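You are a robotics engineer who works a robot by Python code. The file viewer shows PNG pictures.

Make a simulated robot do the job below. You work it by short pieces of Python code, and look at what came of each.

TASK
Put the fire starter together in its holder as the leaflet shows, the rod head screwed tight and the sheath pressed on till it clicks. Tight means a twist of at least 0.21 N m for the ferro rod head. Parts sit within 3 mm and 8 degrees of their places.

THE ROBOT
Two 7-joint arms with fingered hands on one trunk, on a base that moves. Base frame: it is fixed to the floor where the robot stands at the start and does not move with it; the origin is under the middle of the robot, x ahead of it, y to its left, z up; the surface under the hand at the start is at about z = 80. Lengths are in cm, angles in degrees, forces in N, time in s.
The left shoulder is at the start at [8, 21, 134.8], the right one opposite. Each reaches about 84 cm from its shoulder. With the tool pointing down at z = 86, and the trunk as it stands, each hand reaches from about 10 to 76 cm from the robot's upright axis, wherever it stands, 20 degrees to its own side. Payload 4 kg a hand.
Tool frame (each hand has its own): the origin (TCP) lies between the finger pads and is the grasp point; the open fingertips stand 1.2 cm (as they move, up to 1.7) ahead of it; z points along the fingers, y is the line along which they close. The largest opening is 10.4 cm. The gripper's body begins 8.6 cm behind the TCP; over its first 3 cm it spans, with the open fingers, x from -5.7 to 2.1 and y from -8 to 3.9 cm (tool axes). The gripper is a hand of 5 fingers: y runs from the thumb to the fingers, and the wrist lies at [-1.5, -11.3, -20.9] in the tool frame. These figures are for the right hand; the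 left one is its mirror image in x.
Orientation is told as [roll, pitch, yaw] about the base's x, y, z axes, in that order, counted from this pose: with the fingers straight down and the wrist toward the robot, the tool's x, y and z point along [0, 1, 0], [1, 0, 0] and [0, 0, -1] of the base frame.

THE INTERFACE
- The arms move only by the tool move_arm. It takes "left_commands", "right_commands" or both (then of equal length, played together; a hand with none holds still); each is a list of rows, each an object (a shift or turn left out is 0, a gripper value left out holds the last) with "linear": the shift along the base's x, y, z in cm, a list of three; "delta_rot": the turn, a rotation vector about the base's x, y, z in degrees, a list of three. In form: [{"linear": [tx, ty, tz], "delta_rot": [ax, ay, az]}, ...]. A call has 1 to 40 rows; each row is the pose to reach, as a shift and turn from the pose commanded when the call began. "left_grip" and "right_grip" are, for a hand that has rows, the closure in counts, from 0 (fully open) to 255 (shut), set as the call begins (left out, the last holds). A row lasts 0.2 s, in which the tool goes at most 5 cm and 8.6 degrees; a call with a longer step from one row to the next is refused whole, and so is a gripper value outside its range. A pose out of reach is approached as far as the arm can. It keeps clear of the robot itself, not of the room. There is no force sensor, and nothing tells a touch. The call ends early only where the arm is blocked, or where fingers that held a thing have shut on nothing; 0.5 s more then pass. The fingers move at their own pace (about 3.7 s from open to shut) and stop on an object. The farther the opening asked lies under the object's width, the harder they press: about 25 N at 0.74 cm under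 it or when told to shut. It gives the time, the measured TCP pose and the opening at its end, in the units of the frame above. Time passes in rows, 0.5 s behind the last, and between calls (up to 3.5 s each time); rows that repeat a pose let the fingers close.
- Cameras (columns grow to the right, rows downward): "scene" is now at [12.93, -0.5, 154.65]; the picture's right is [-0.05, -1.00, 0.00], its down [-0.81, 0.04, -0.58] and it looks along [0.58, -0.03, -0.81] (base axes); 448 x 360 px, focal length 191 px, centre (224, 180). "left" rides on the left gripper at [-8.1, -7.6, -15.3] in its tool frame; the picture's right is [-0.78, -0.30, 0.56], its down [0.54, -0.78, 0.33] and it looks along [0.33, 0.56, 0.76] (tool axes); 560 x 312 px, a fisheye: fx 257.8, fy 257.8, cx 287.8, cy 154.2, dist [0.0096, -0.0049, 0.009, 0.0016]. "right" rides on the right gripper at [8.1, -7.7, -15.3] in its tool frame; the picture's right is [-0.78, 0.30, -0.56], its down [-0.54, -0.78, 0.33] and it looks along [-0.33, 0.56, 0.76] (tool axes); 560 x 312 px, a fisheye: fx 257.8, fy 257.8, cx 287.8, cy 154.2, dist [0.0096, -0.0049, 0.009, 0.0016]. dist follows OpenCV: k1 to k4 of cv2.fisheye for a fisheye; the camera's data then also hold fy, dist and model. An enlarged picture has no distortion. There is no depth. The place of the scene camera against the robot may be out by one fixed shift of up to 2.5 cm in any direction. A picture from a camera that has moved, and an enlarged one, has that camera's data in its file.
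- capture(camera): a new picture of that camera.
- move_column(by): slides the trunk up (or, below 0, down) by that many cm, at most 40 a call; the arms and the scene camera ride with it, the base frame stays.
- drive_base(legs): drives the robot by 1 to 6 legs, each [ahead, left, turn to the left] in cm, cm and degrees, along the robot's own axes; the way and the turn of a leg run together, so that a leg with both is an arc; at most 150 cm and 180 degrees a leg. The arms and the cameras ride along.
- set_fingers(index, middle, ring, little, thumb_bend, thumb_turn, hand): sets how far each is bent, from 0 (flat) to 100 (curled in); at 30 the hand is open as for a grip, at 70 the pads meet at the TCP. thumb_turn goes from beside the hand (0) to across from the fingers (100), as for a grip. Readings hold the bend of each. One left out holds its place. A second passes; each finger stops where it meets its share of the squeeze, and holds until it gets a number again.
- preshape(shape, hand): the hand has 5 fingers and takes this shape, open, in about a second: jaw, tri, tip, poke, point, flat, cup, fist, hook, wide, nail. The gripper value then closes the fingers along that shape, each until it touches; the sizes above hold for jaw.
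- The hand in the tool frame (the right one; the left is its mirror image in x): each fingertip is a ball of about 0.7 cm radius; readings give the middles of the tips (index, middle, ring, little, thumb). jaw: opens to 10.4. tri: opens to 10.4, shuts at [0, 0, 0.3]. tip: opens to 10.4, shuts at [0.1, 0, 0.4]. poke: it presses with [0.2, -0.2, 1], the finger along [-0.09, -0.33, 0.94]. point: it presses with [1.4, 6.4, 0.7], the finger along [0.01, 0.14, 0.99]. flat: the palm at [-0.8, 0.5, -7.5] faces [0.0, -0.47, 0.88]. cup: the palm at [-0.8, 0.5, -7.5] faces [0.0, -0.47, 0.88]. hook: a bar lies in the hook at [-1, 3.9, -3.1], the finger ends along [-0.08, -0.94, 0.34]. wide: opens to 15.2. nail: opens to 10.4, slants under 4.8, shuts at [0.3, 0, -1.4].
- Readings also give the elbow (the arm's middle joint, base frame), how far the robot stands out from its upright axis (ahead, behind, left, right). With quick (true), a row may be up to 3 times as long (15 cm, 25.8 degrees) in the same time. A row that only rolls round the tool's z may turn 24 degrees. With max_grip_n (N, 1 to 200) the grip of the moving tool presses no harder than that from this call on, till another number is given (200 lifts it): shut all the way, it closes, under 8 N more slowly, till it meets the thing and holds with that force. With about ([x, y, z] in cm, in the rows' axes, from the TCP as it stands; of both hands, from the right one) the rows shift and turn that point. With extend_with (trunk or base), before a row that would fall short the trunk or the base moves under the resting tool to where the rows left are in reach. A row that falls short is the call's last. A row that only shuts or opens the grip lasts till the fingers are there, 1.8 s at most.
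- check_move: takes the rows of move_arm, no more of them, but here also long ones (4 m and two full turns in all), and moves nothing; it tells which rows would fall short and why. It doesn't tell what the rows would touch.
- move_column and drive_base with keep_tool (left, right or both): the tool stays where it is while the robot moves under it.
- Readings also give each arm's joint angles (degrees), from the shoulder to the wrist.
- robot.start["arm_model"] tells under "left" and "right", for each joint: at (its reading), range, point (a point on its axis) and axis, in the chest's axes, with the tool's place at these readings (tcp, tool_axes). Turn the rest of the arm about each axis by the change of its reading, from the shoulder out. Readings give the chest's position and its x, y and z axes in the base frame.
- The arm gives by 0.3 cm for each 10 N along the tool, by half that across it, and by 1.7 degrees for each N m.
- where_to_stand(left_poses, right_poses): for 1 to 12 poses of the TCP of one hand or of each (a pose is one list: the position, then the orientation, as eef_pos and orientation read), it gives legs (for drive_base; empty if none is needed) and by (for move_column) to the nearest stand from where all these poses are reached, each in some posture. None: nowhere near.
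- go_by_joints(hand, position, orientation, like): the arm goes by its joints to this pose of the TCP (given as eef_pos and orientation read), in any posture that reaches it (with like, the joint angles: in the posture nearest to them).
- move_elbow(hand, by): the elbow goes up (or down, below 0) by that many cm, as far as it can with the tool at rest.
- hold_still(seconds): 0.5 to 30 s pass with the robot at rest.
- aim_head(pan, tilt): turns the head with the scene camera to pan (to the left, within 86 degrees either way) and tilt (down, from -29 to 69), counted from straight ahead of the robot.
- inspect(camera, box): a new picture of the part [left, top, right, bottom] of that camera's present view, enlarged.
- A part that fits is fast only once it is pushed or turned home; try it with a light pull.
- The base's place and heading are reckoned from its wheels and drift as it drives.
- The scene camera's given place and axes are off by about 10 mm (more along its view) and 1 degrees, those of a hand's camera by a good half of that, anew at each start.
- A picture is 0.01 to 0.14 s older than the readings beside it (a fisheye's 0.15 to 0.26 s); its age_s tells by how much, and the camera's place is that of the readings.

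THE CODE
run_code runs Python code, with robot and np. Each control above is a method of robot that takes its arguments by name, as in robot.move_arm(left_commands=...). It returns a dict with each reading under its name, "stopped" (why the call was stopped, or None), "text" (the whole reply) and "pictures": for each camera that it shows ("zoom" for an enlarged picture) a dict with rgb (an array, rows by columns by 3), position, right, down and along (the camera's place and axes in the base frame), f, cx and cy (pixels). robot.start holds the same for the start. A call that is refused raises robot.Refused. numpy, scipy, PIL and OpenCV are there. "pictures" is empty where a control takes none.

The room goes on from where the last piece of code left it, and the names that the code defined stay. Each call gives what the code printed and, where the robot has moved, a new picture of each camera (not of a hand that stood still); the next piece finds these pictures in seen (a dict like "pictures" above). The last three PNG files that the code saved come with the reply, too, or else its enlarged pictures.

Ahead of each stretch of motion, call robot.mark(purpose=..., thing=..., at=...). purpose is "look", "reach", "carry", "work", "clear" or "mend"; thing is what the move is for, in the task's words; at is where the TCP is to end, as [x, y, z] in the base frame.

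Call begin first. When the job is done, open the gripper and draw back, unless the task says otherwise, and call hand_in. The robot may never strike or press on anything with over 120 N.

Request:
begin()

```text
The code runs in /workdir/runs/start0.
t: 0.0
left_eef_pos: [42.6, 19.94, 113.2]
left_orientation: [-0.1, 0.0, 0.0]
left_finger_gap: 10.38
left_shape: jaw
left_bend: [30.0, 30.0, 30.0, 30.0, 30.0, 97.0]
left_fingertips: [[-0.57, 5.8, 0.32], [1.12, 5.85, 0.42], [2.74, 6.02, -0.01], [4.27, 5.8, -1.87], [0.02, -5.92, 0.19]]
left_joint angles: [5.5, 24.8, -4.9, 127.5, 2.5, -115.1, 1.5]
left_elbow: [18.69, 22.39, 106.49]
right_eef_pos: [45.95, -19.32, 113.38]
right_orientation: [0.1, 0.0, 0.0]
right_finger_gap: 10.34
right_shape: jaw
right_bend: [30.0, 30.0, 30.0, 30.0, 30.0, 97.0]
right_fingertips: [[0.63, 5.79, 0.23], [-1.1, 5.88, 0.34], [-2.73, 5.89, 0.02], [-4.31, 5.74, -1.94], [0.0, -5.89, 0.17]]
right_joint angles: [2.6, 28.8, -3.4, 120.3, 1.2, -111.9, 1.8]
right_elbow: [20.64, -22.04, 107.56]
trunk travel left (down, up): [-72.3, 11.7]
robot x, y, heading: [0.06, -0.25, -0.1]
stands out: [53.7, 27.0, 28.0, 27.7]
chest position: [0.39, -0.07, 134.75]
chest axes: [[1.0, 0.0, -0.0022], [0.0, 1.0, 0.0], [0.0022, 0.0, 1.0]]
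head pan, tilt: [-3.1, 54.4]
at 0 s; pictures: scene, right, left
```

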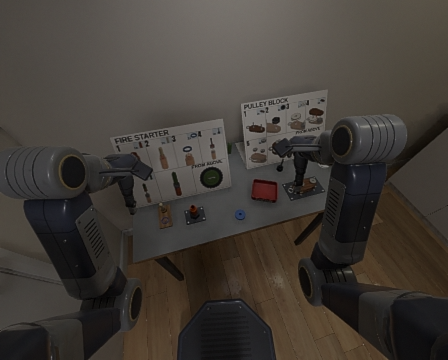

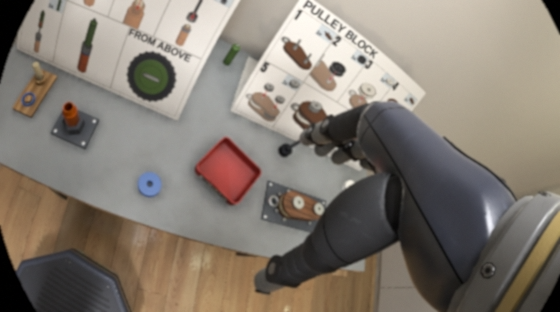

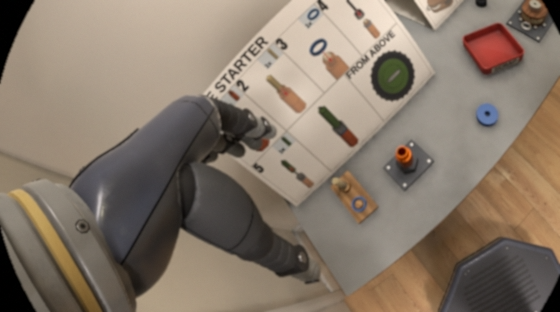

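```python
from PIL import Image
def sv(p,name,s=1):
    im=Image.fromarray(p['rgb'])
    if s!=1: im=im.resize((int(im.width*s),int(im.height*s)),Image.LANCZOS)
    im.save(name)
r=robot.inspect(camera='scene',box=[105,110,240,215]); z1=r['pictures']['zoom']; print(r['text']); print(z1['rgb'].shape)
sv(z1,'a.png',2)
r=robot.inspect(camera='scene',box=[150,185,220,240]); z2=r['pictures']['zoom']
sv(z2,'b.png',2)
r=robot.inspect(camera='scene',box=[215,120,345,230]); z3=r['pictures']['zoom']
sv(z3,'c.png',2)
print(robot.start.keys()); print(robot.start['arm_model'])
```

```text
3.32 times; it has an f, cx and cy of its own
(360, 448, 3)
dict_keys(['stopped', 'text', 't', 'left_eef_pos', 'left_orientation', 'left_finger_gap', 'left_shape', 'left_bend', 'left_fingertips', 'left_joint angles', 'left_elbow', 'right_eef_pos', 'right_orientation', 'right_finger_gap', 'right_shape', 'right_bend', 'right_fingertips', 'right_joint angles', 'right_elbow', 'trunk travel left (down, up)', 'robot x, y, heading', 'stands out', 'chest position', 'chest axes', 'head pan, tilt', 'pictures', 'arm_model'])
{'left': {'at': [5.46, 24.84, -4.94, 127.51, 2.47, -115.13, 1.47], 'range': [[-107.0, 107.0], [-66.0, 124.0], [-147.0, 147.0], [2.0, 147.0], [-164.0, 164.0], [-115.0, 115.0], [-172.0, 172.0]], 'point': [[7.69, 21.0, 7.03], [7.7, 21.0, 0.03], [11.49, 21.36, -8.13], [18.49, 22.2, -28.01], [21.18, 21.9, -18.58], [30.64, 21.41, -0.52], [34.87, 21.41, -6.09]], 'axis': [[-0.0022, 0.0, 1.0], [0.0952, -0.9955, 0.0002], [-0.4202, -0.04, 0.9066], [0.017, -0.9992, -0.0362], [-0.4639, 0.0242, -0.8855], [-0.0212, -0.9996, -0.0162], [-0.6048, -0.0001, 0.7964]], 'slides': [False, False, False, False, False, False, False], 'tcp': [42.06, 19.91, -21.4], 'tool_axes': [[0.0007, 1.0, 0.0006], [1.0, -0.0007,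 0.0037], [0.0037, 0.0006, -1.0]]}, 'right': {'at': [2.6, 28.83, -3.35, 120.25, 1.17, -111.93, 1.8], 'range': [[-107.0, 107.0], [-66.0, 124.0], [-147.0, 147.0], [2.0, 147.0], [-164.0, 164.0], [-115.0, 115.0], [-172.0, 172.0]], 'point': [[7.69, -21.0, 7.03], [7.7, -21.0, 0.03], [12.06, -21.2, -7.85], [20.46, -21.69, -27.19], [23.66, -21.41, -17.93], [34.12, -20.86, -0.42], [38.35, -20.86, -5.99]], 'axis': [[0.0022, 0.0, -1.0], [-0.0453, -0.999, -0.0001], [0.4836, -0.0218, -0.875], [0.0059, -0.9996, 0.0282], [0.5124, 0.0272, 0.8583], [0.0234, -0.9996, 0.0177], [0.6049, 0.0001, -0.7963]], 'slides': [False, False, False, False, False, False, False], 'tcp': [45.55, -19.35, -21.29], 'tool_axes': [[0.0015, 1.0, 0.0013], [1.0, -0.0015, 0.0039], [0.0039, 0.0013, -1.0]]}}
at 0 s; pictures: a.png, b.png, c.png
```

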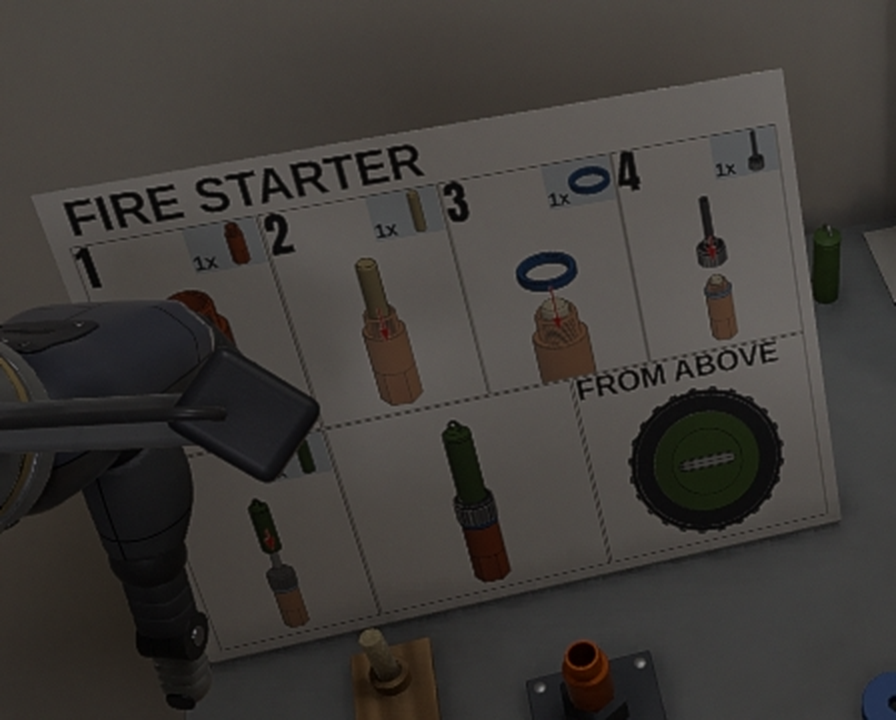

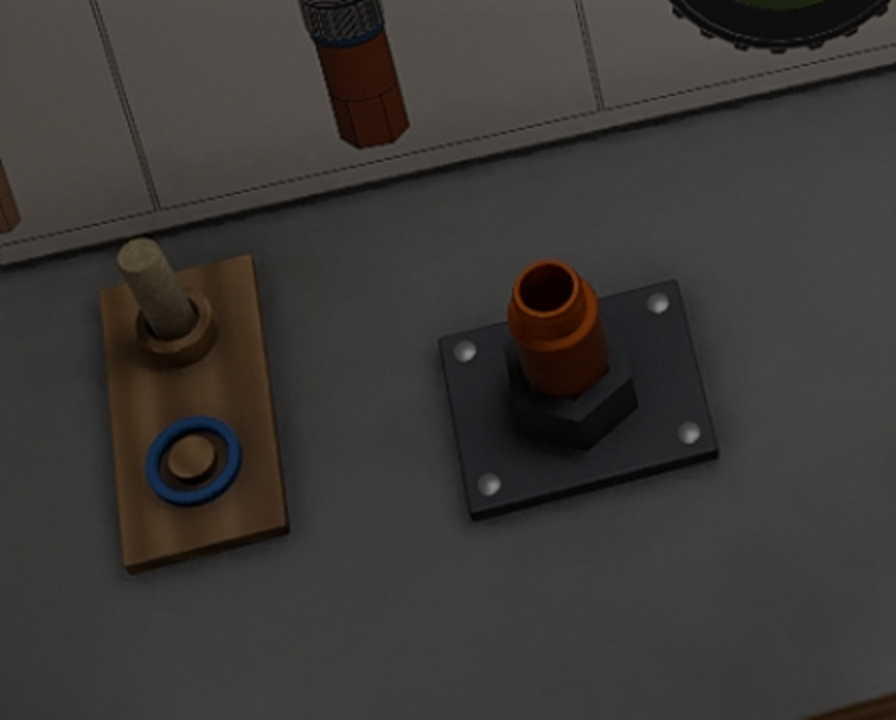

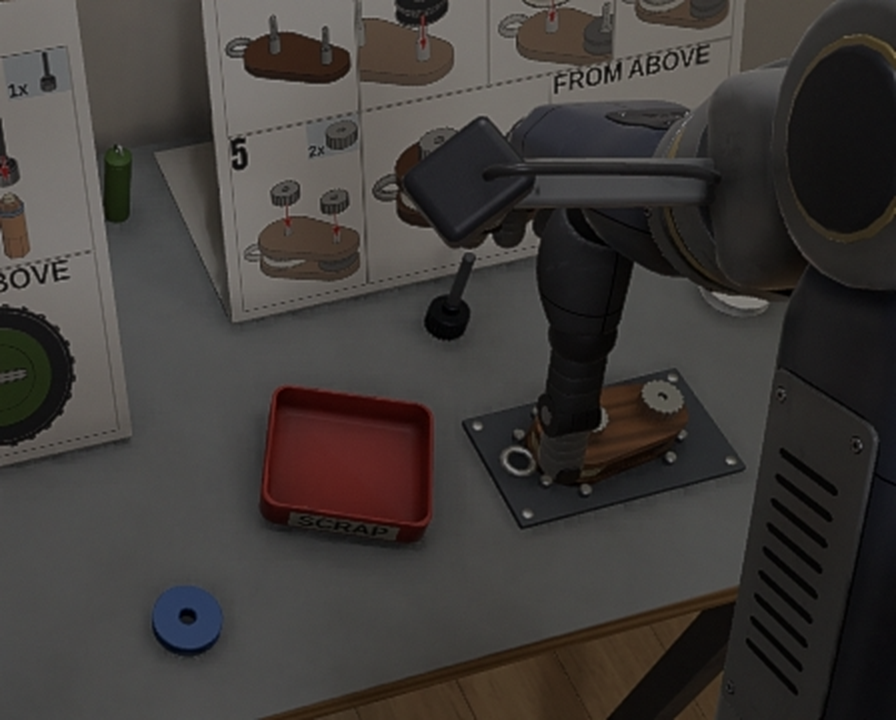

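```python
def br(rgb,g=0.65):
    return (255*(rgb/255.)**g).clip(0,255).astype(np.uint8)
def zoom(cam,box,name=None,s=2,g=0.65):
    r=robot.inspect(camera=cam,box=list(map(float,box))); p=r['pictures']['zoom']
    if name:
        im=Image.fromarray(br(p['rgb'],g)); im=im.resize((int(im.width*s),int(im.height*s)),Image.BICUBIC); im.save(name)
    return p
p=zoom('scene',[135,120,205,180],'a.png')
p=zoom('left',[190,10,370,190],'b.png',g=0.9)
p=zoom('scene',[135,160,205,215],'c.png')
print({k:v for k,v in p.items() if k!='rgb'})
```

```text
{'position': array([ 12.93,  -0.5 , 154.65]), 'right': array([-5.330e-02, -9.986e-01,  1.000e-04]), 'down': array([-0.8131,  0.0433, -0.5805]), 'along': array([ 0.5796, -0.0311, -0.8143]), 'f': 1223.3, 'cx': 569.6, 'cy': 132.0, 'age_s': 0.022}
at 0 s; pictures: a.png, b.png, c.png
```

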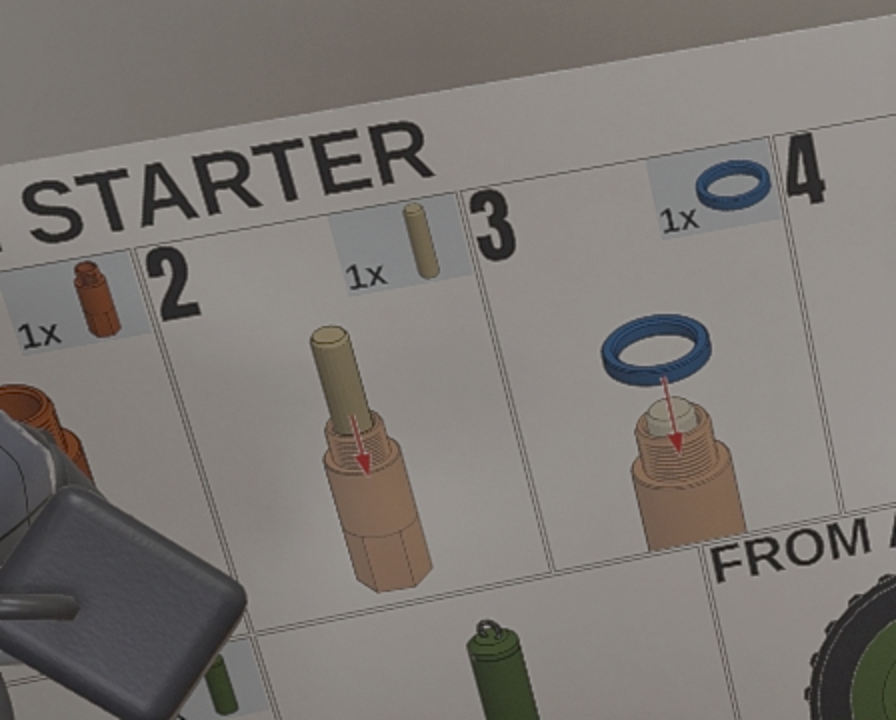

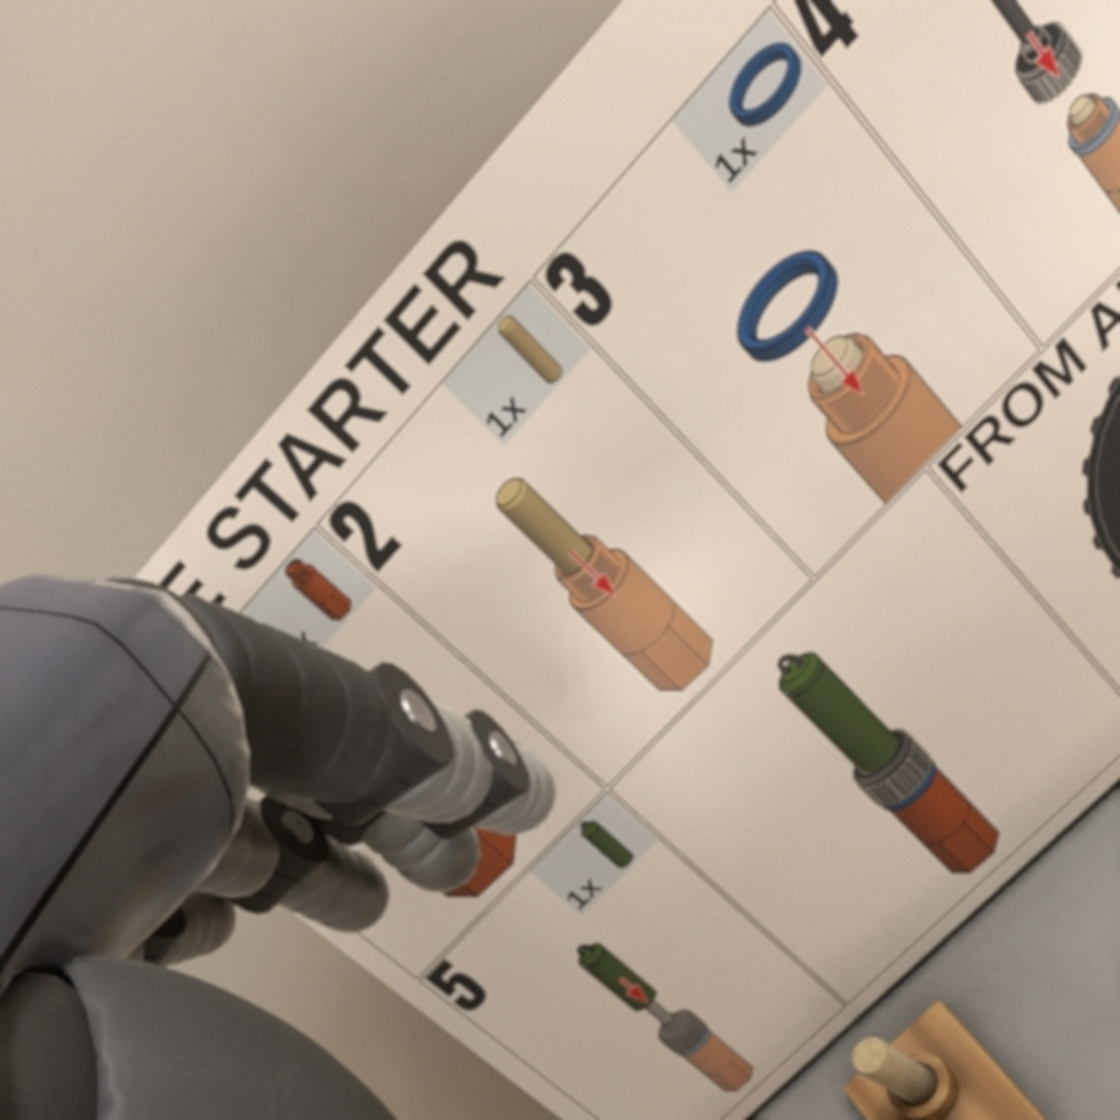

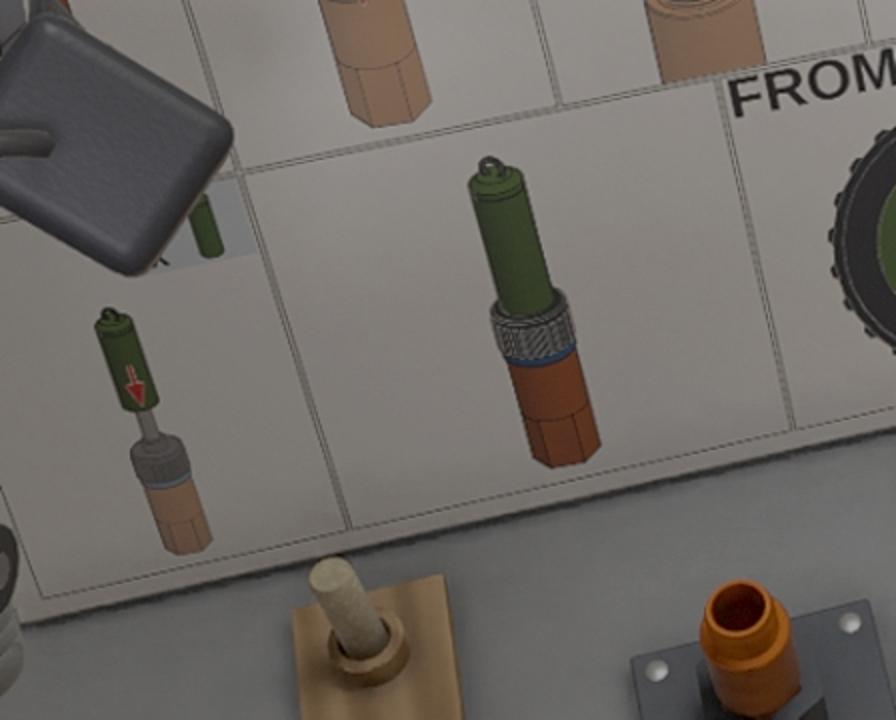

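```python
P={}
P['L0']=zoom('left',[325,130,435,230],'a.png',g=0.9)
P['R0']=zoom('right',[5,50,110,155],'b.png',g=0.9)
P['S0']=zoom('scene',[152,190,212,238],'c.png')
for k,p in P.items(): print(k,p['rgb'].shape,{k:v for k,v in p.items() if k!='rgb'})
```

```text
L0 (560, 560, 3) {'position': array([ 34.89,  11.69, 128.59]), 'right': array([-0.2962, -0.7759, -0.5569]), 'down': array([-0.7768,  0.535 , -0.3322]), 'along': array([ 0.5558,  0.3342, -0.7612]), 'f': 1085.4, 'cx': -158.2, 'cy': 152.2, 'age_s': 0.212}
R0 (560, 560, 3) {'position': array([ 38.35, -11.35, 128.75]), 'right': array([ 0.2946, -0.7777,  0.5553]), 'down': array([-0.7774, -0.5329, -0.3342]), 'along': array([ 0.5558, -0.3332, -0.7616]), 'f': 260.5, 'cx': 558.4, 'cy': 558.4, 'age_s': 0.236}
S0 (360, 448, 3) {'position': array([ 12.93,  -0.5 , 154.65]), 'right': array([-5.330e-02, -9.986e-01,  1.000e-04]), 'down': array([-0.8131,  0.0433, -0.5805]), 'along': array([ 0.5796, -0.0311, -0.8143]), 'f': 1427.2, 'cx': 537.6, 'cy': -73.9, 'age_s': 0.022}
at 0 s; pictures: a.png, b.png, c.png
```

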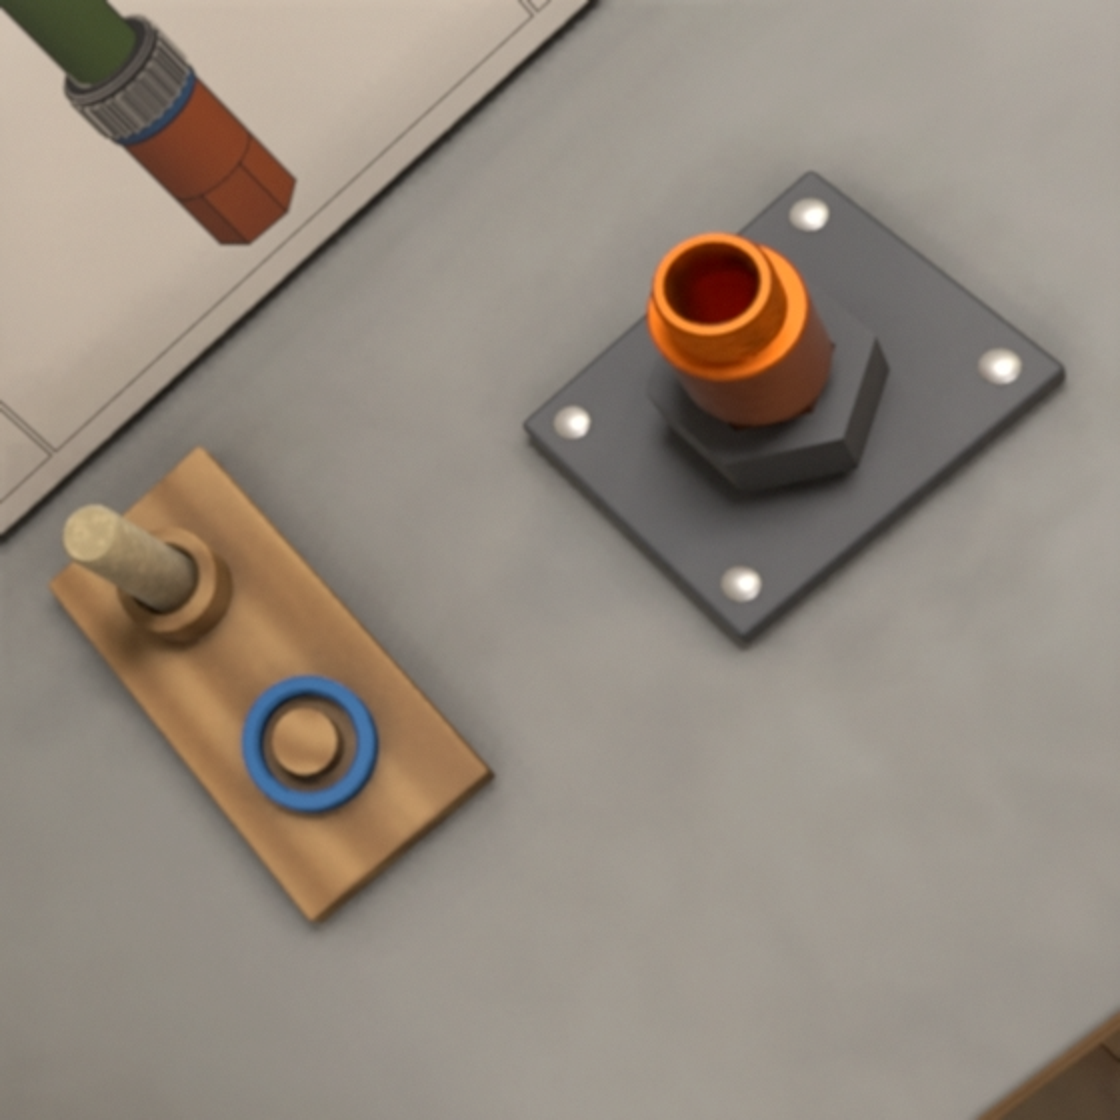

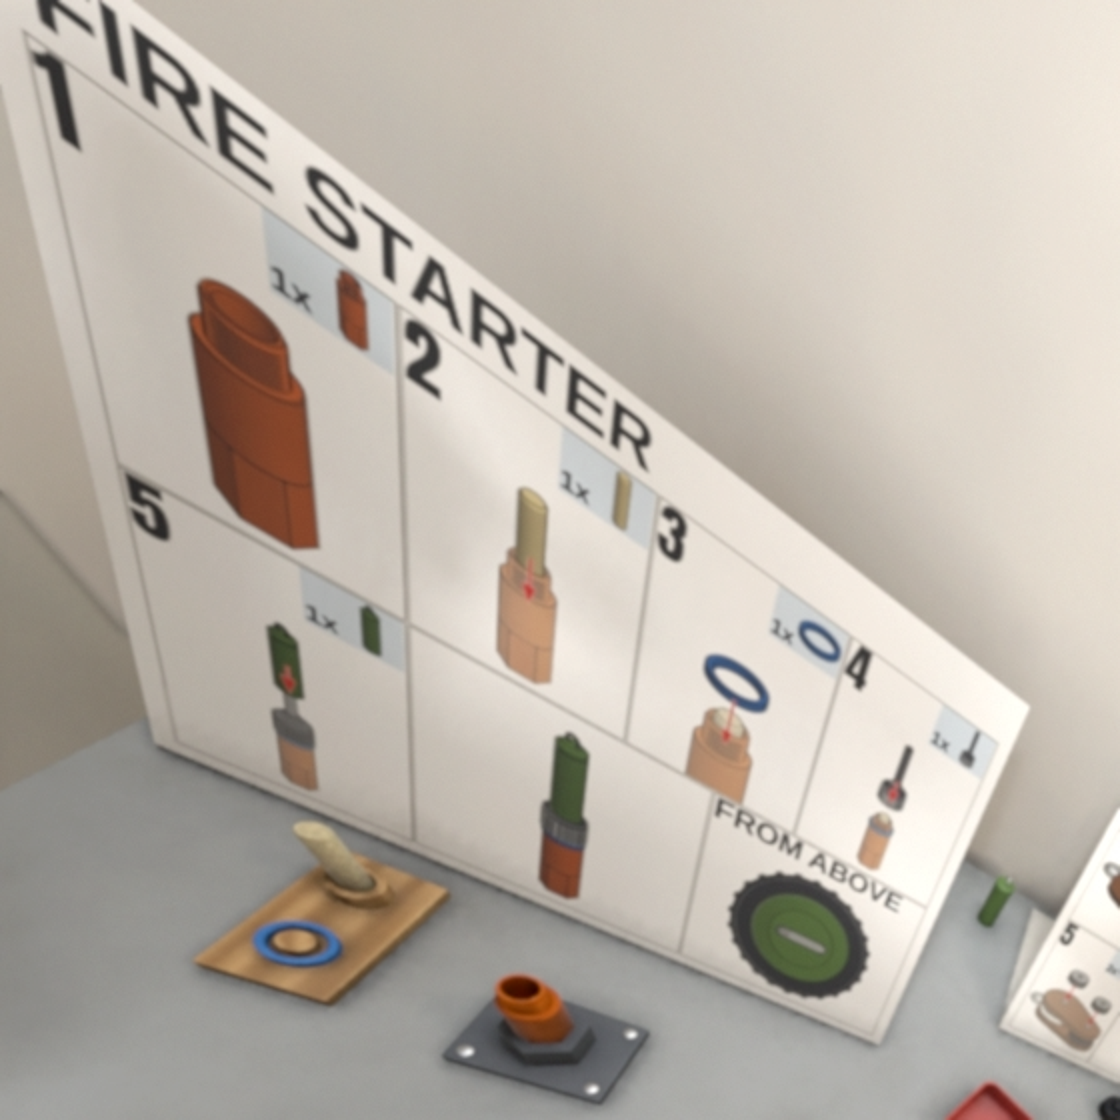

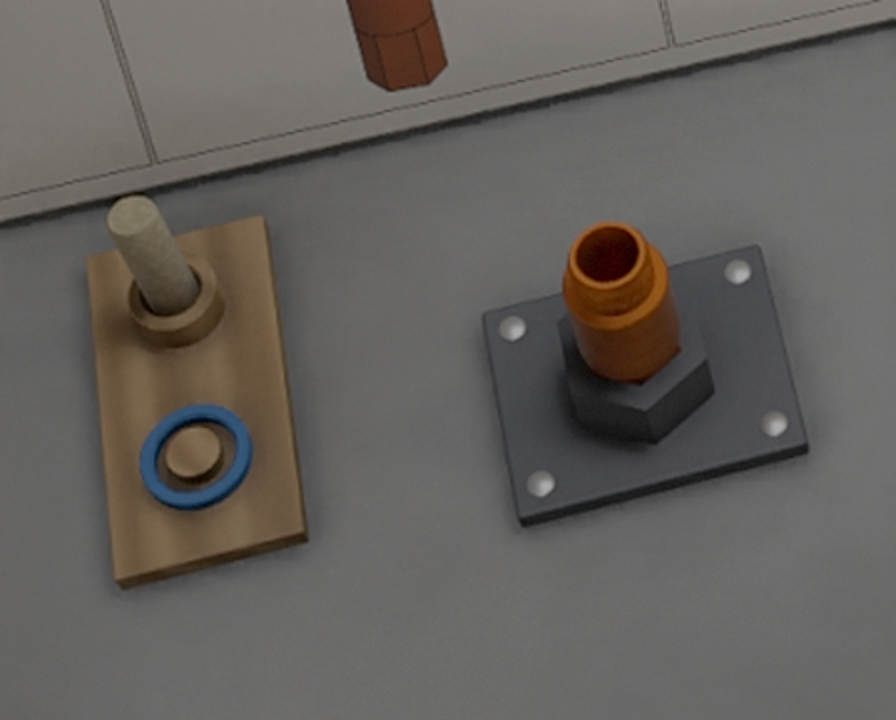

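```python
P['R1']=zoom('right',[50,95,105,150],'a.png',g=0.9)
P['R2']=zoom('right',[205,25,265,85],'b.png',g=0.9)
P['R3']=zoom('right',[262,115,322,175],'c.png',g=0.7)
for k in ['R1','R2','R3']: p=P[k];print(k,p['rgb'].shape,{k:v for k,v in p.items() if k!='rgb'})
```

```text
R1 (560, 560, 3) {'position': array([ 38.35, -11.35, 128.75]), 'right': array([ 0.2946, -0.7777,  0.5553]), 'down': array([-0.7774, -0.5329, -0.3342]), 'along': array([ 0.5558, -0.3332, -0.7616]), 'f': 1178.6, 'cx': 1563.9, 'cy': 486.2, 'age_s': 0.236}
R2 (560, 560, 3) {'position': array([ 38.35, -11.35, 128.75]), 'right': array([ 0.2946, -0.7777,  0.5553]), 'down': array([-0.7774, -0.5329, -0.3342]), 'along': array([ 0.5558, -0.3332, -0.7616]), 'f': 1916.7, 'cx': 715.9, 'cy': 1087.8, 'age_s': 0.236}
R3 (560, 560, 3) {'position': array([ 38.35, -11.35, 128.75]), 'right': array([ 0.2946, -0.7777,  0.5553]), 'down': array([-0.7774, -0.5329, -0.3342]), 'along': array([ 0.5558, -0.3332, -0.7616]), 'f': 2089.1, 'cx': 245.4, 'cy': 355.9, 'age_s': 0.236}
at 0 s; pictures: a.png, b.png, c.png
```

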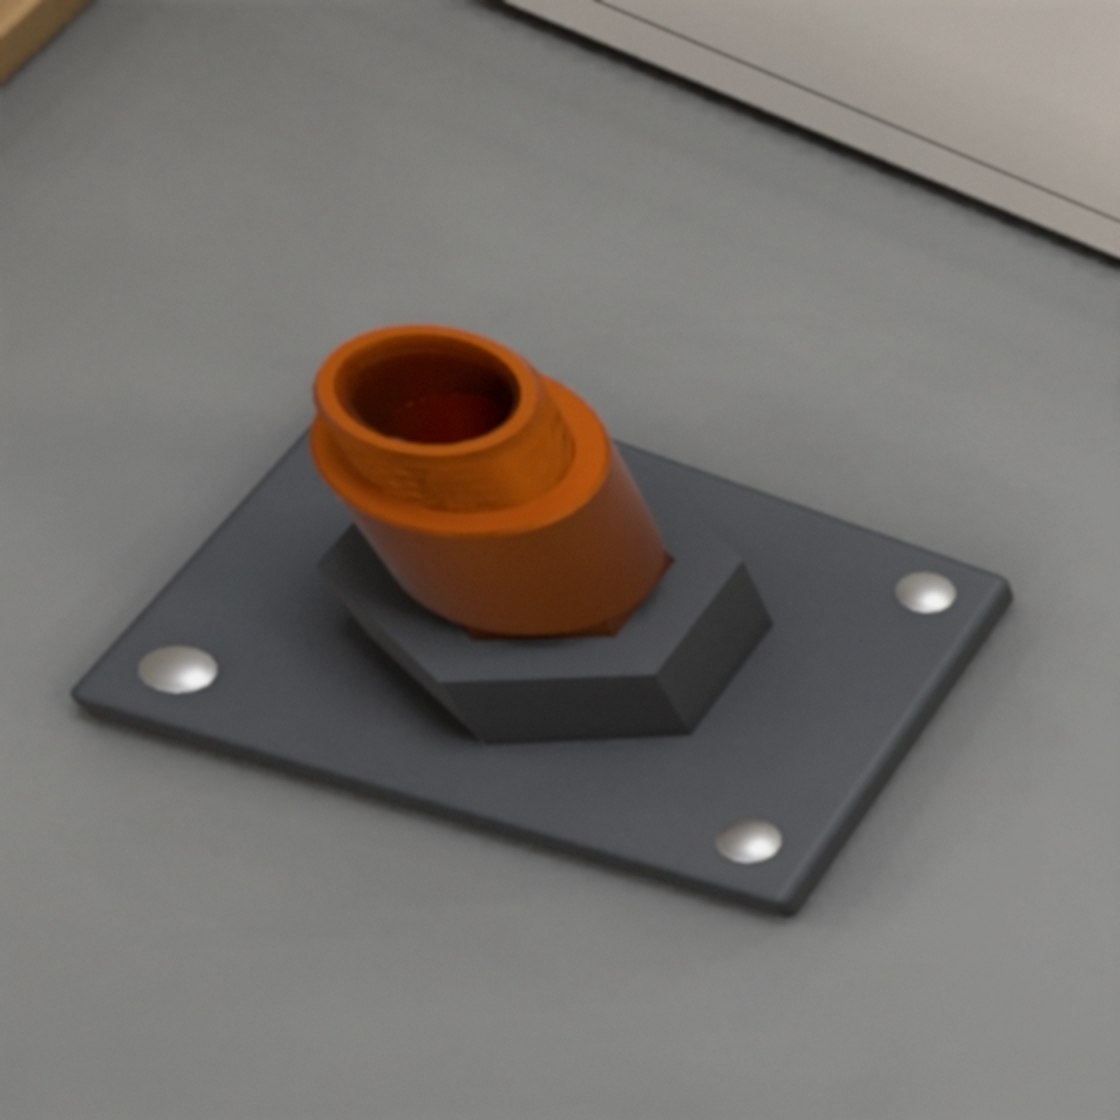

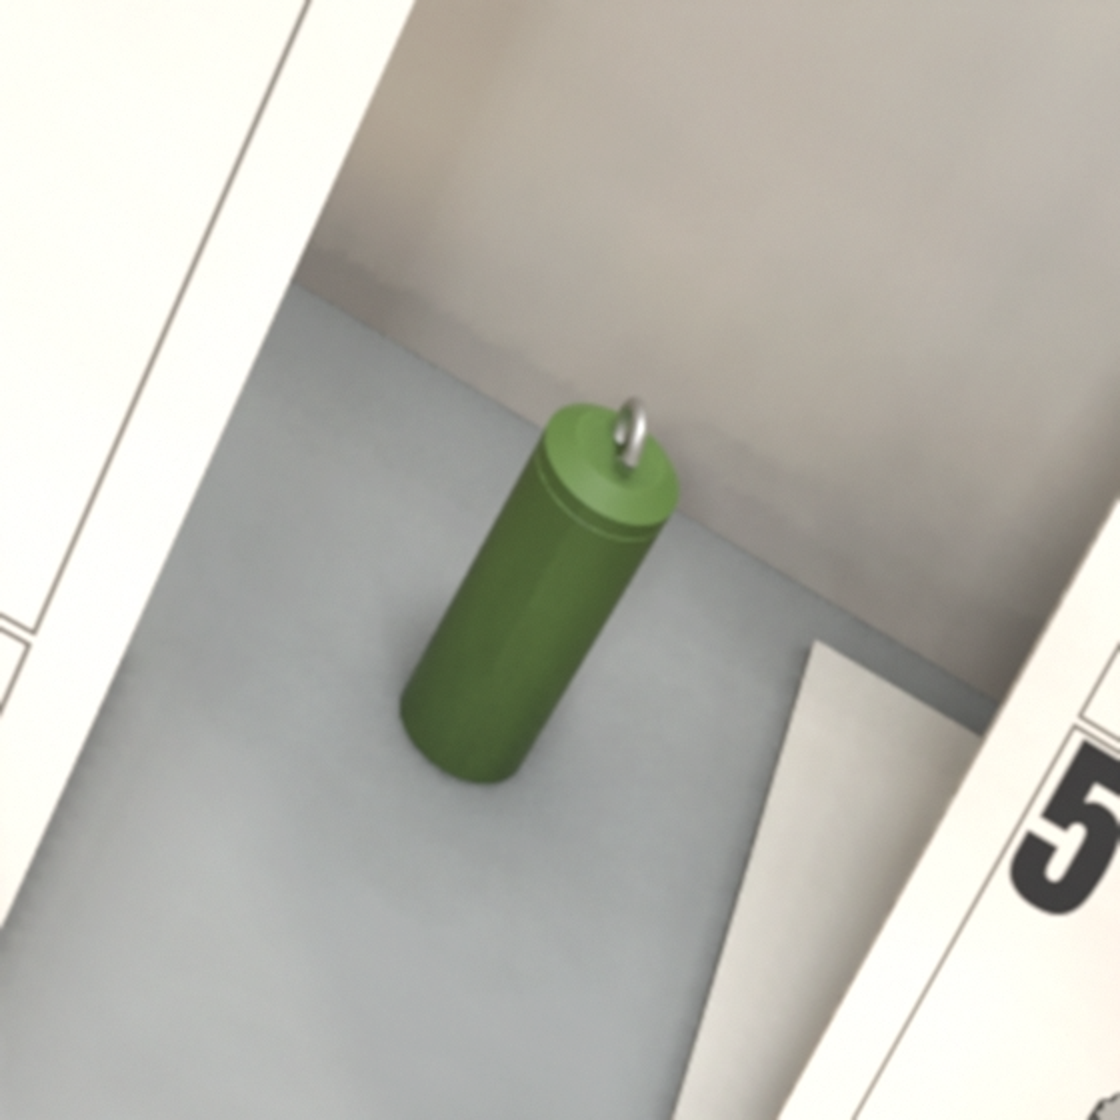

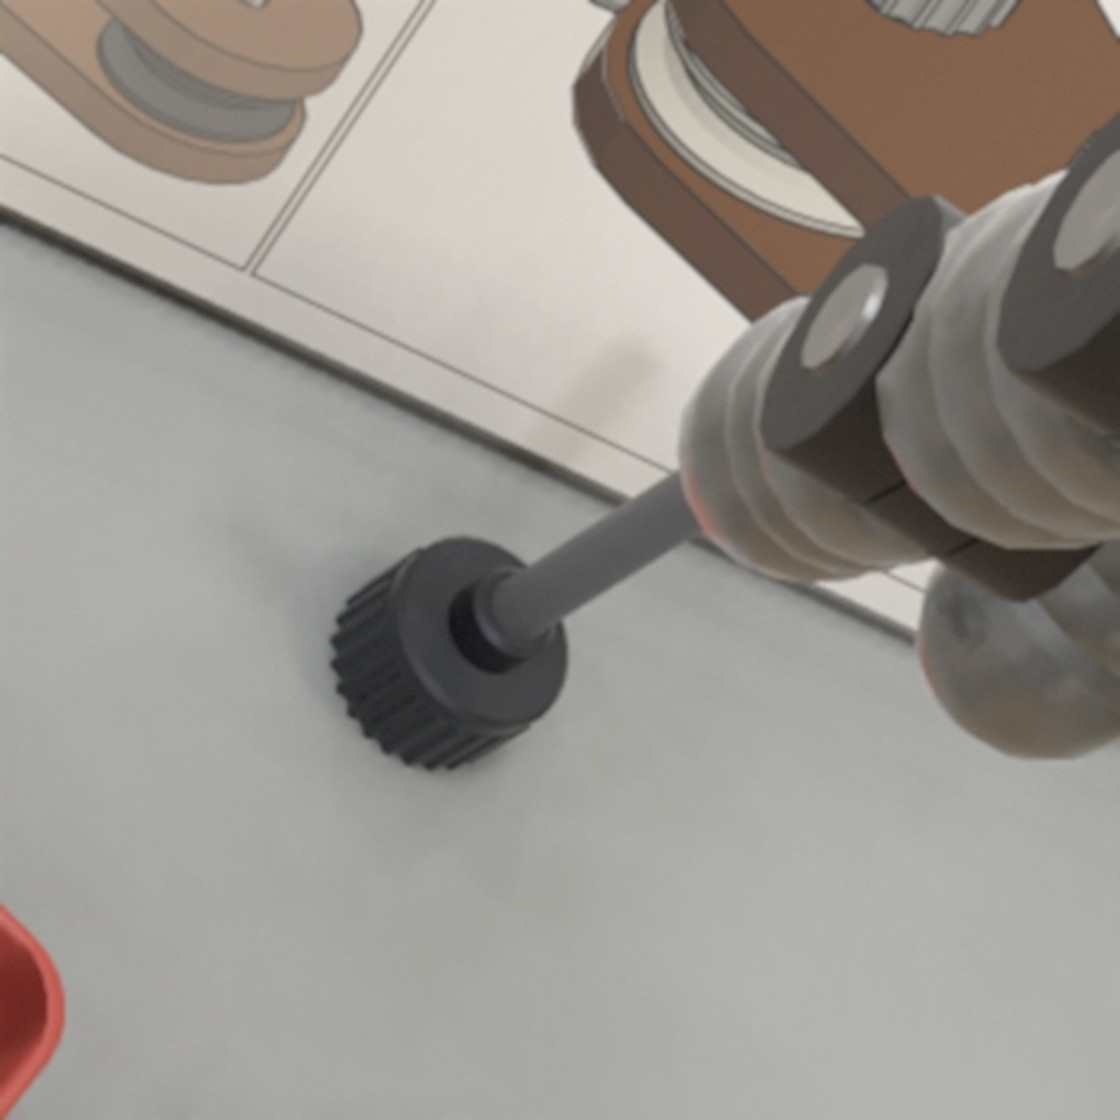

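```python
def ray(p,u,v,s=2):
    u=(u+0.5)/s-0.5; v=(v+0.5)/s-0.5
    if p.get('model') or 'dist' in p:
        import cv2
        K=np.array([[p['f'],0,p['cx']],[0,p.get('fy',p['f']),p['cy']],[0,0,1.]])
        xy=cv2.fisheye.undistortPoints(np.array([[[u,v]]],float),K,np.array(p['dist'],float))[0,0]
    else: xy=((u-p['cx'])/p['f'],(v-p['cy'])/p['f'])
    d=np.array(p['along'])+xy[0]*np.array(p['right'])+xy[1]*np.array(p['down'])
    return np.array(p['position'],float),d/np.linalg.norm(d)
def tri(*rays):
    A=np.zeros((3,3));b=np.zeros(3)
    for o,d in rays:
        M=np.eye(3)-np.outer(d,d);A+=M;b+=M@o
    x=np.linalg.solve(A,b)
    return x.round(2),[round(float(np.linalg.norm(np.cross(x-o,d))),2) for o,d in rays]
def onz(r,z):
    o,d=r;return (o+d*(z-o[2])/d[2]).round(2)
def proj(p,X,s=2):
    v=np.array(X,float)-np.array(p['position']); x=v@p['right'];y=v@p['down'];z=v@p['along']
    if 'dist' in p:
        r=np.hypot(x,y);th=np.arctan2(r,z);k=p['dist'];td=th*(1+k[0]*th**2+k[1]*th**4+k[2]*th**6+k[3]*th**8)
        u=p['cx']+p['f']*td*x/r;w=p['cy']+p['f']*td*y/r
    else: u=p['cx']+p['f']*x/z;w=p['cy']+p['f']*y/z
    return np.array([(u+.5)*s-.5,(w+.5)*s-.5]).T
pts={'top':[(711,284),(425,390),(608,255)],
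'sFL':[(572,421),None,(513,328)],'sFR':[(809,214),(925,592),(737,271)],'sNR':[(999,366),(749,840),(774,423)],'sNL':[(741,583),(178,668),(540,483)],
'tinder':[(91,532),None,(132,217)],'peg':[(303,741),None,(191,451)],'ring':[(309,743),None,(195,454)]}
for k,v in pts.items():
    rs=[ray(P[n],*uv) for n,uv in zip(['L0','R1','S0'],v) if uv]
    print(k,tri(*rs), tri(*rs[:2]) , tri(rs[0],rs[-1]))
print('ring R0',tri(ray(P['L0'],309,743),ray(P['R0'],297,943)))
print('tinder R0',tri(ray(P['L0'],91,532),ray(P['R0'],312,831)))
S=robot.start['pictures']
print({k:v for k,v in S['left'].items() if k!='rgb'})
print('sheath base',tri(ray(P['R2'],462,725),ray(z3,117,212)),onz(ray(P['R2'],462,725),80))
print('sheath top',tri(ray(P['R2'],612,462),ray(z3,118,157)))
print('head top',tri(ray(P['R3'],483,630),ray(z3,449,312)))
print('board1 BR',tri(ray(P['R0'],878,1044),ray(z1,840,520)),'TR',tri(ray(P['R0'],1028,708),ray(z1,781,68)),'BL',onz(ray(P['R0'],156,745),80))
print('board2 BL',tri(ray(P['R0'],1001,1027),ray(z3,233,321)),'back',tri(ray(P['R2'],815,641),ray(z3,155,151)))
P['S1']=zoom('scene',[215,75,345,190],'a.png')
P['R4']=zoom('right',[200,0,440,200],'b.png',g=0.9)
sv(S['scene'],'c.png',2.5)
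```

```text
top (array([51.14, 10.4 , 86.11]), [1.27, 0.69, 1.76]) (array([51.37, 10.13, 88.02]), [0.31, 0.31]) (array([53.88, 10.53, 79.69]), [1.34, 1.34])
sFL (array([57.22, 15.17, 68.37]), [1.35, 1.35]) (array([57.22, 15.17, 68.37]), [1.35, 1.35]) (array([57.22, 15.17, 68.37]), [1.35, 1.35])
sFR (array([54.46,  7.68, 78.57]), [1.35, 0.69, 1.82]) (array([54.55,  7.48, 80.88]), [0.34, 0.34]) (array([56.93,  7.48, 72.71]), [1.45, 1.45])
sNR (array([49.65,  6.63, 78.15]), [1.37, 0.78, 1.79]) (array([49.8 ,  6.44, 80.88]), [0.34, 0.34]) (array([51.95,  6.24, 71.55]), [1.35, 1.35])
sNL (array([48.22, 13.3 , 78.01]), [1.37, 0.82, 1.8]) (array([48.4 , 12.74, 80.93]), [0.32, 0.32]) (array([51.44, 13.91, 68.36]), [1.22, 1.22])
tinder (array([65.88, 30.98, 60.54]), [1.04, 1.04]) (array([65.88, 30.98, 60.54]), [1.04, 1.04]) (array([65.88, 30.98, 60.54]), [1.04, 1.04])
peg (array([56.16, 27.64, 60.59]), [0.88, 0.88]) (array([56.16, 27.64, 60.59]), [0.88, 0.88]) (array([56.16, 27.64, 60.59]), [0.88, 0.88])
ring (array([56.  , 27.46, 60.68]), [0.87, 0.87]) (array([56.  , 27.46, 60.68]), [0.87, 0.87]) (array([56.  , 27.46, 60.68]), [0.87, 0.87])
ring R0 (array([49.61, 22.1 , 81.25]), [0.29, 0.29])
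tinder R0 (array([54.22, 23.09, 86.37]), [0.29, 0.29])
{'position': array([ 34.89,  11.69, 128.59]), 'right': array([-0.2962, -0.7759, -0.5569]), 'down': array([-0.7768,  0.535 , -0.3322]), 'along': array([ 0.5558,  0.3342, -0.7612]), 'f': 257.8, 'cx': 287.8, 'cy': 154.2, 'fy': 257.8, 'dist': array([ 0.0096, -0.0049,  0.009 ,  0.0016]), 'model': 'fisheye', 'age_s': 0.212}
sheath base (array([83.61, -7.27, 82.01]), [1.06, 1.06]) [87.09 -7.24 80.  ]
sheath top (array([81.79, -7.22, 89.68]), [1.04, 1.04])
head top (array([127.44, -61.35,  10.58]), [0.18, 0.18])
board1 BR (array([66.18, -6.52, 75.71]), [1.15, 1.15]) TR (array([ 75.92,  -3.62, 108.26]), [0.53, 0.53]) BL [56.24 35.36 80.  ]
board2 BL (array([ 76.93, -15.9 ,  75.83]), [1.13, 1.13]) back (array([ 86.79, -10.65,  85.21]), [0.94, 0.94])
at 0 s; pictures: a.png, b.png, c.png
```

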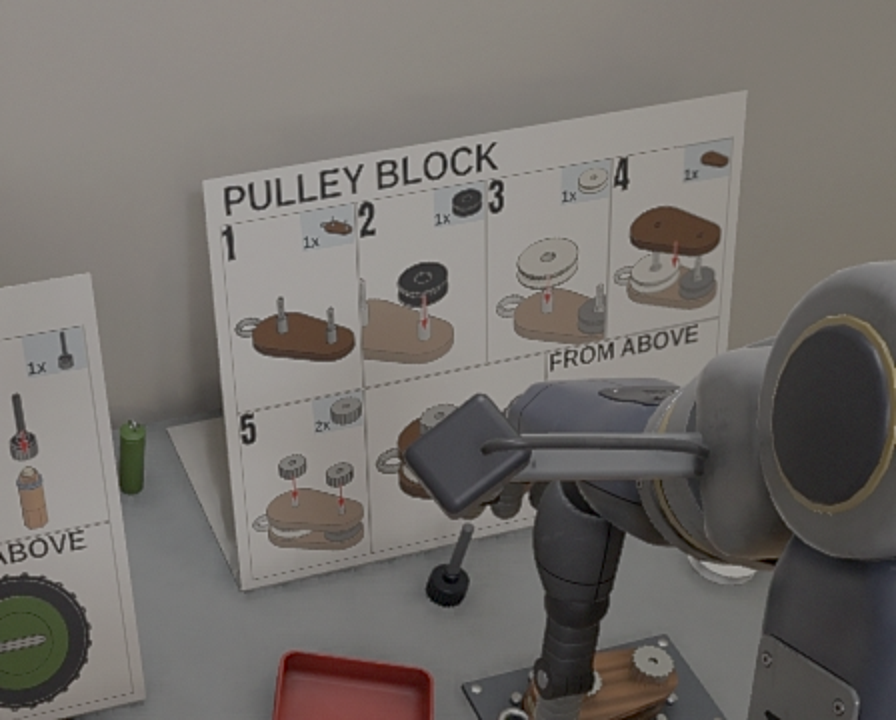

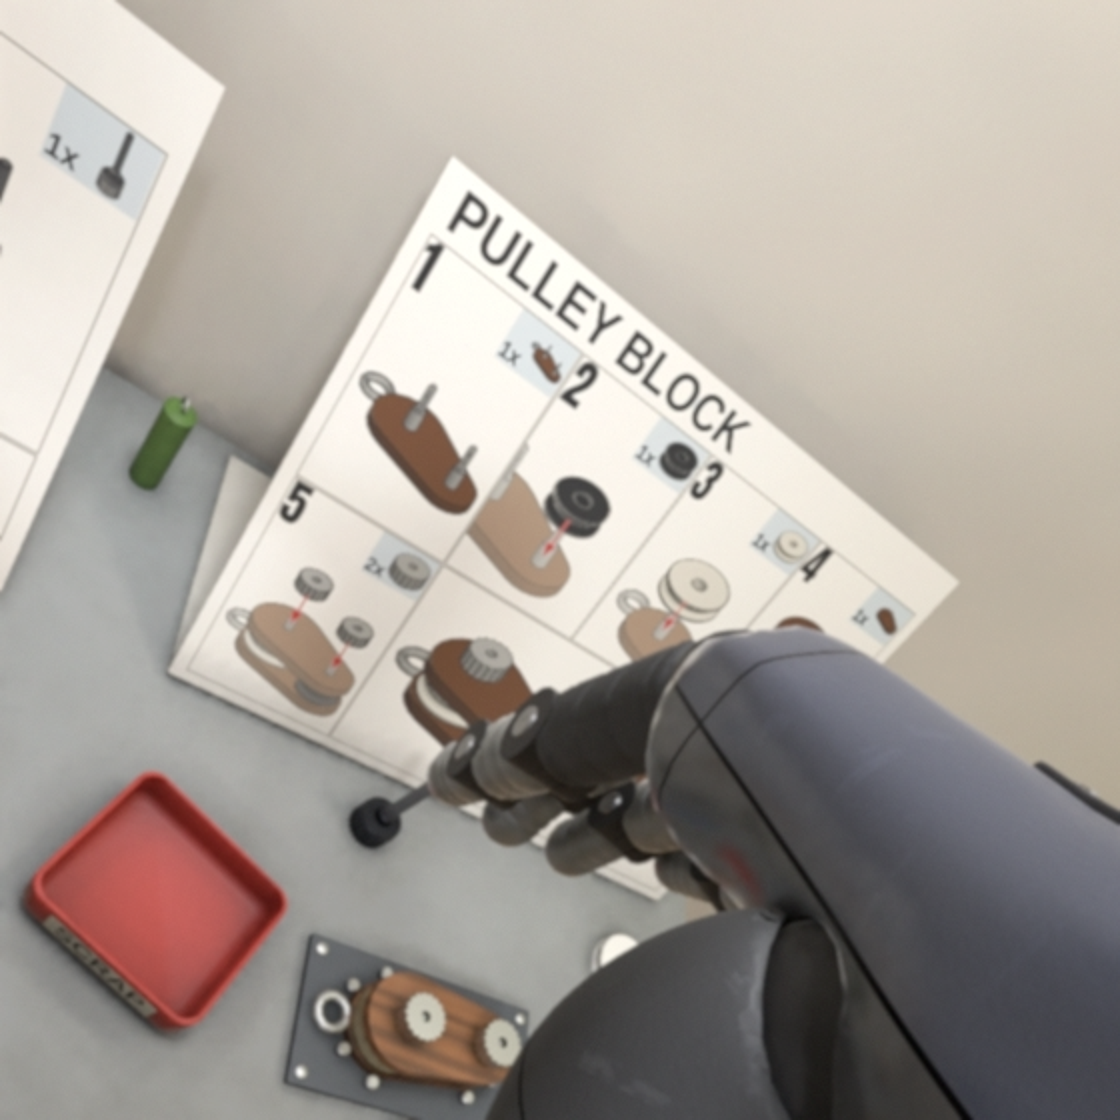

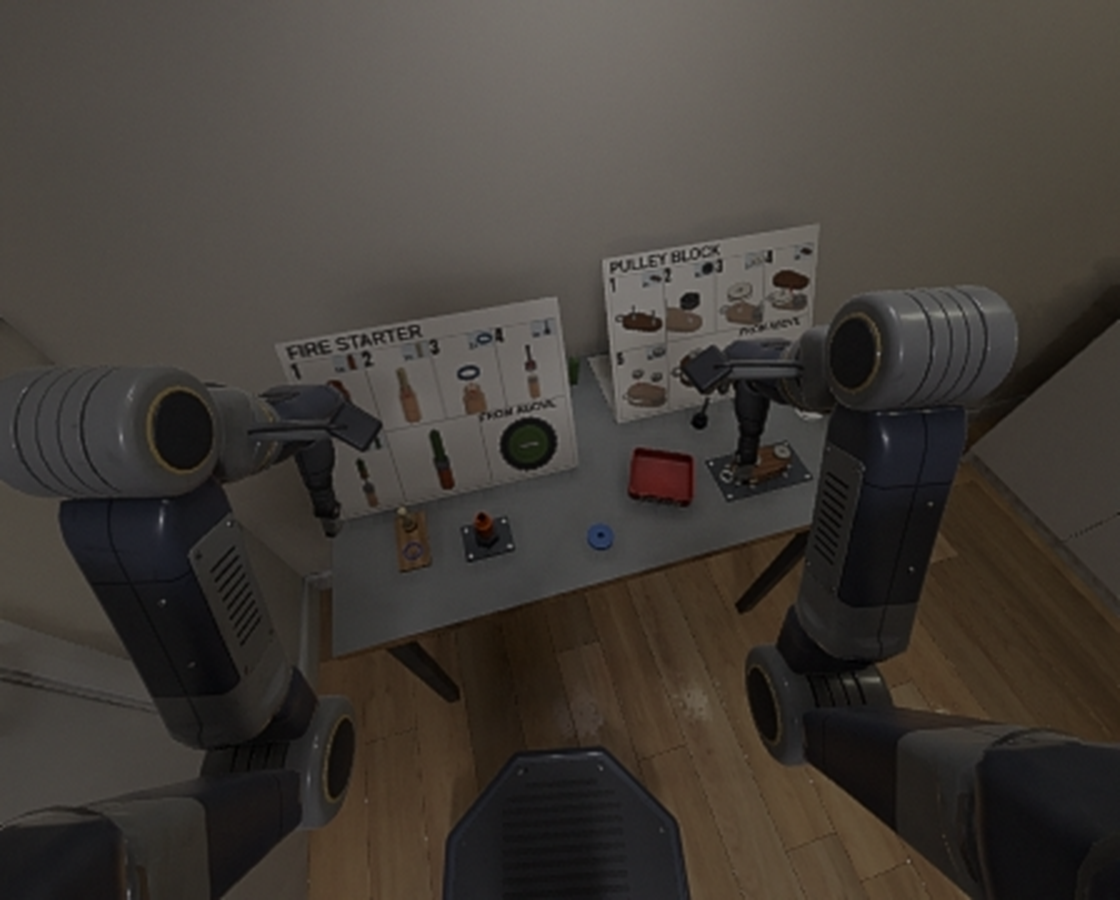

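```python
P['L1']=zoom('left',[326,166,382,226],'a.png',g=0.9)
P['R5']=zoom('right',[10,57,62,120],'b.png',g=0.9)
P['L2']=zoom('left',[380,136,436,192],'c.png',g=0.9)
```

```text
at 0 s; pictures: a.png, b.png, c.png
```

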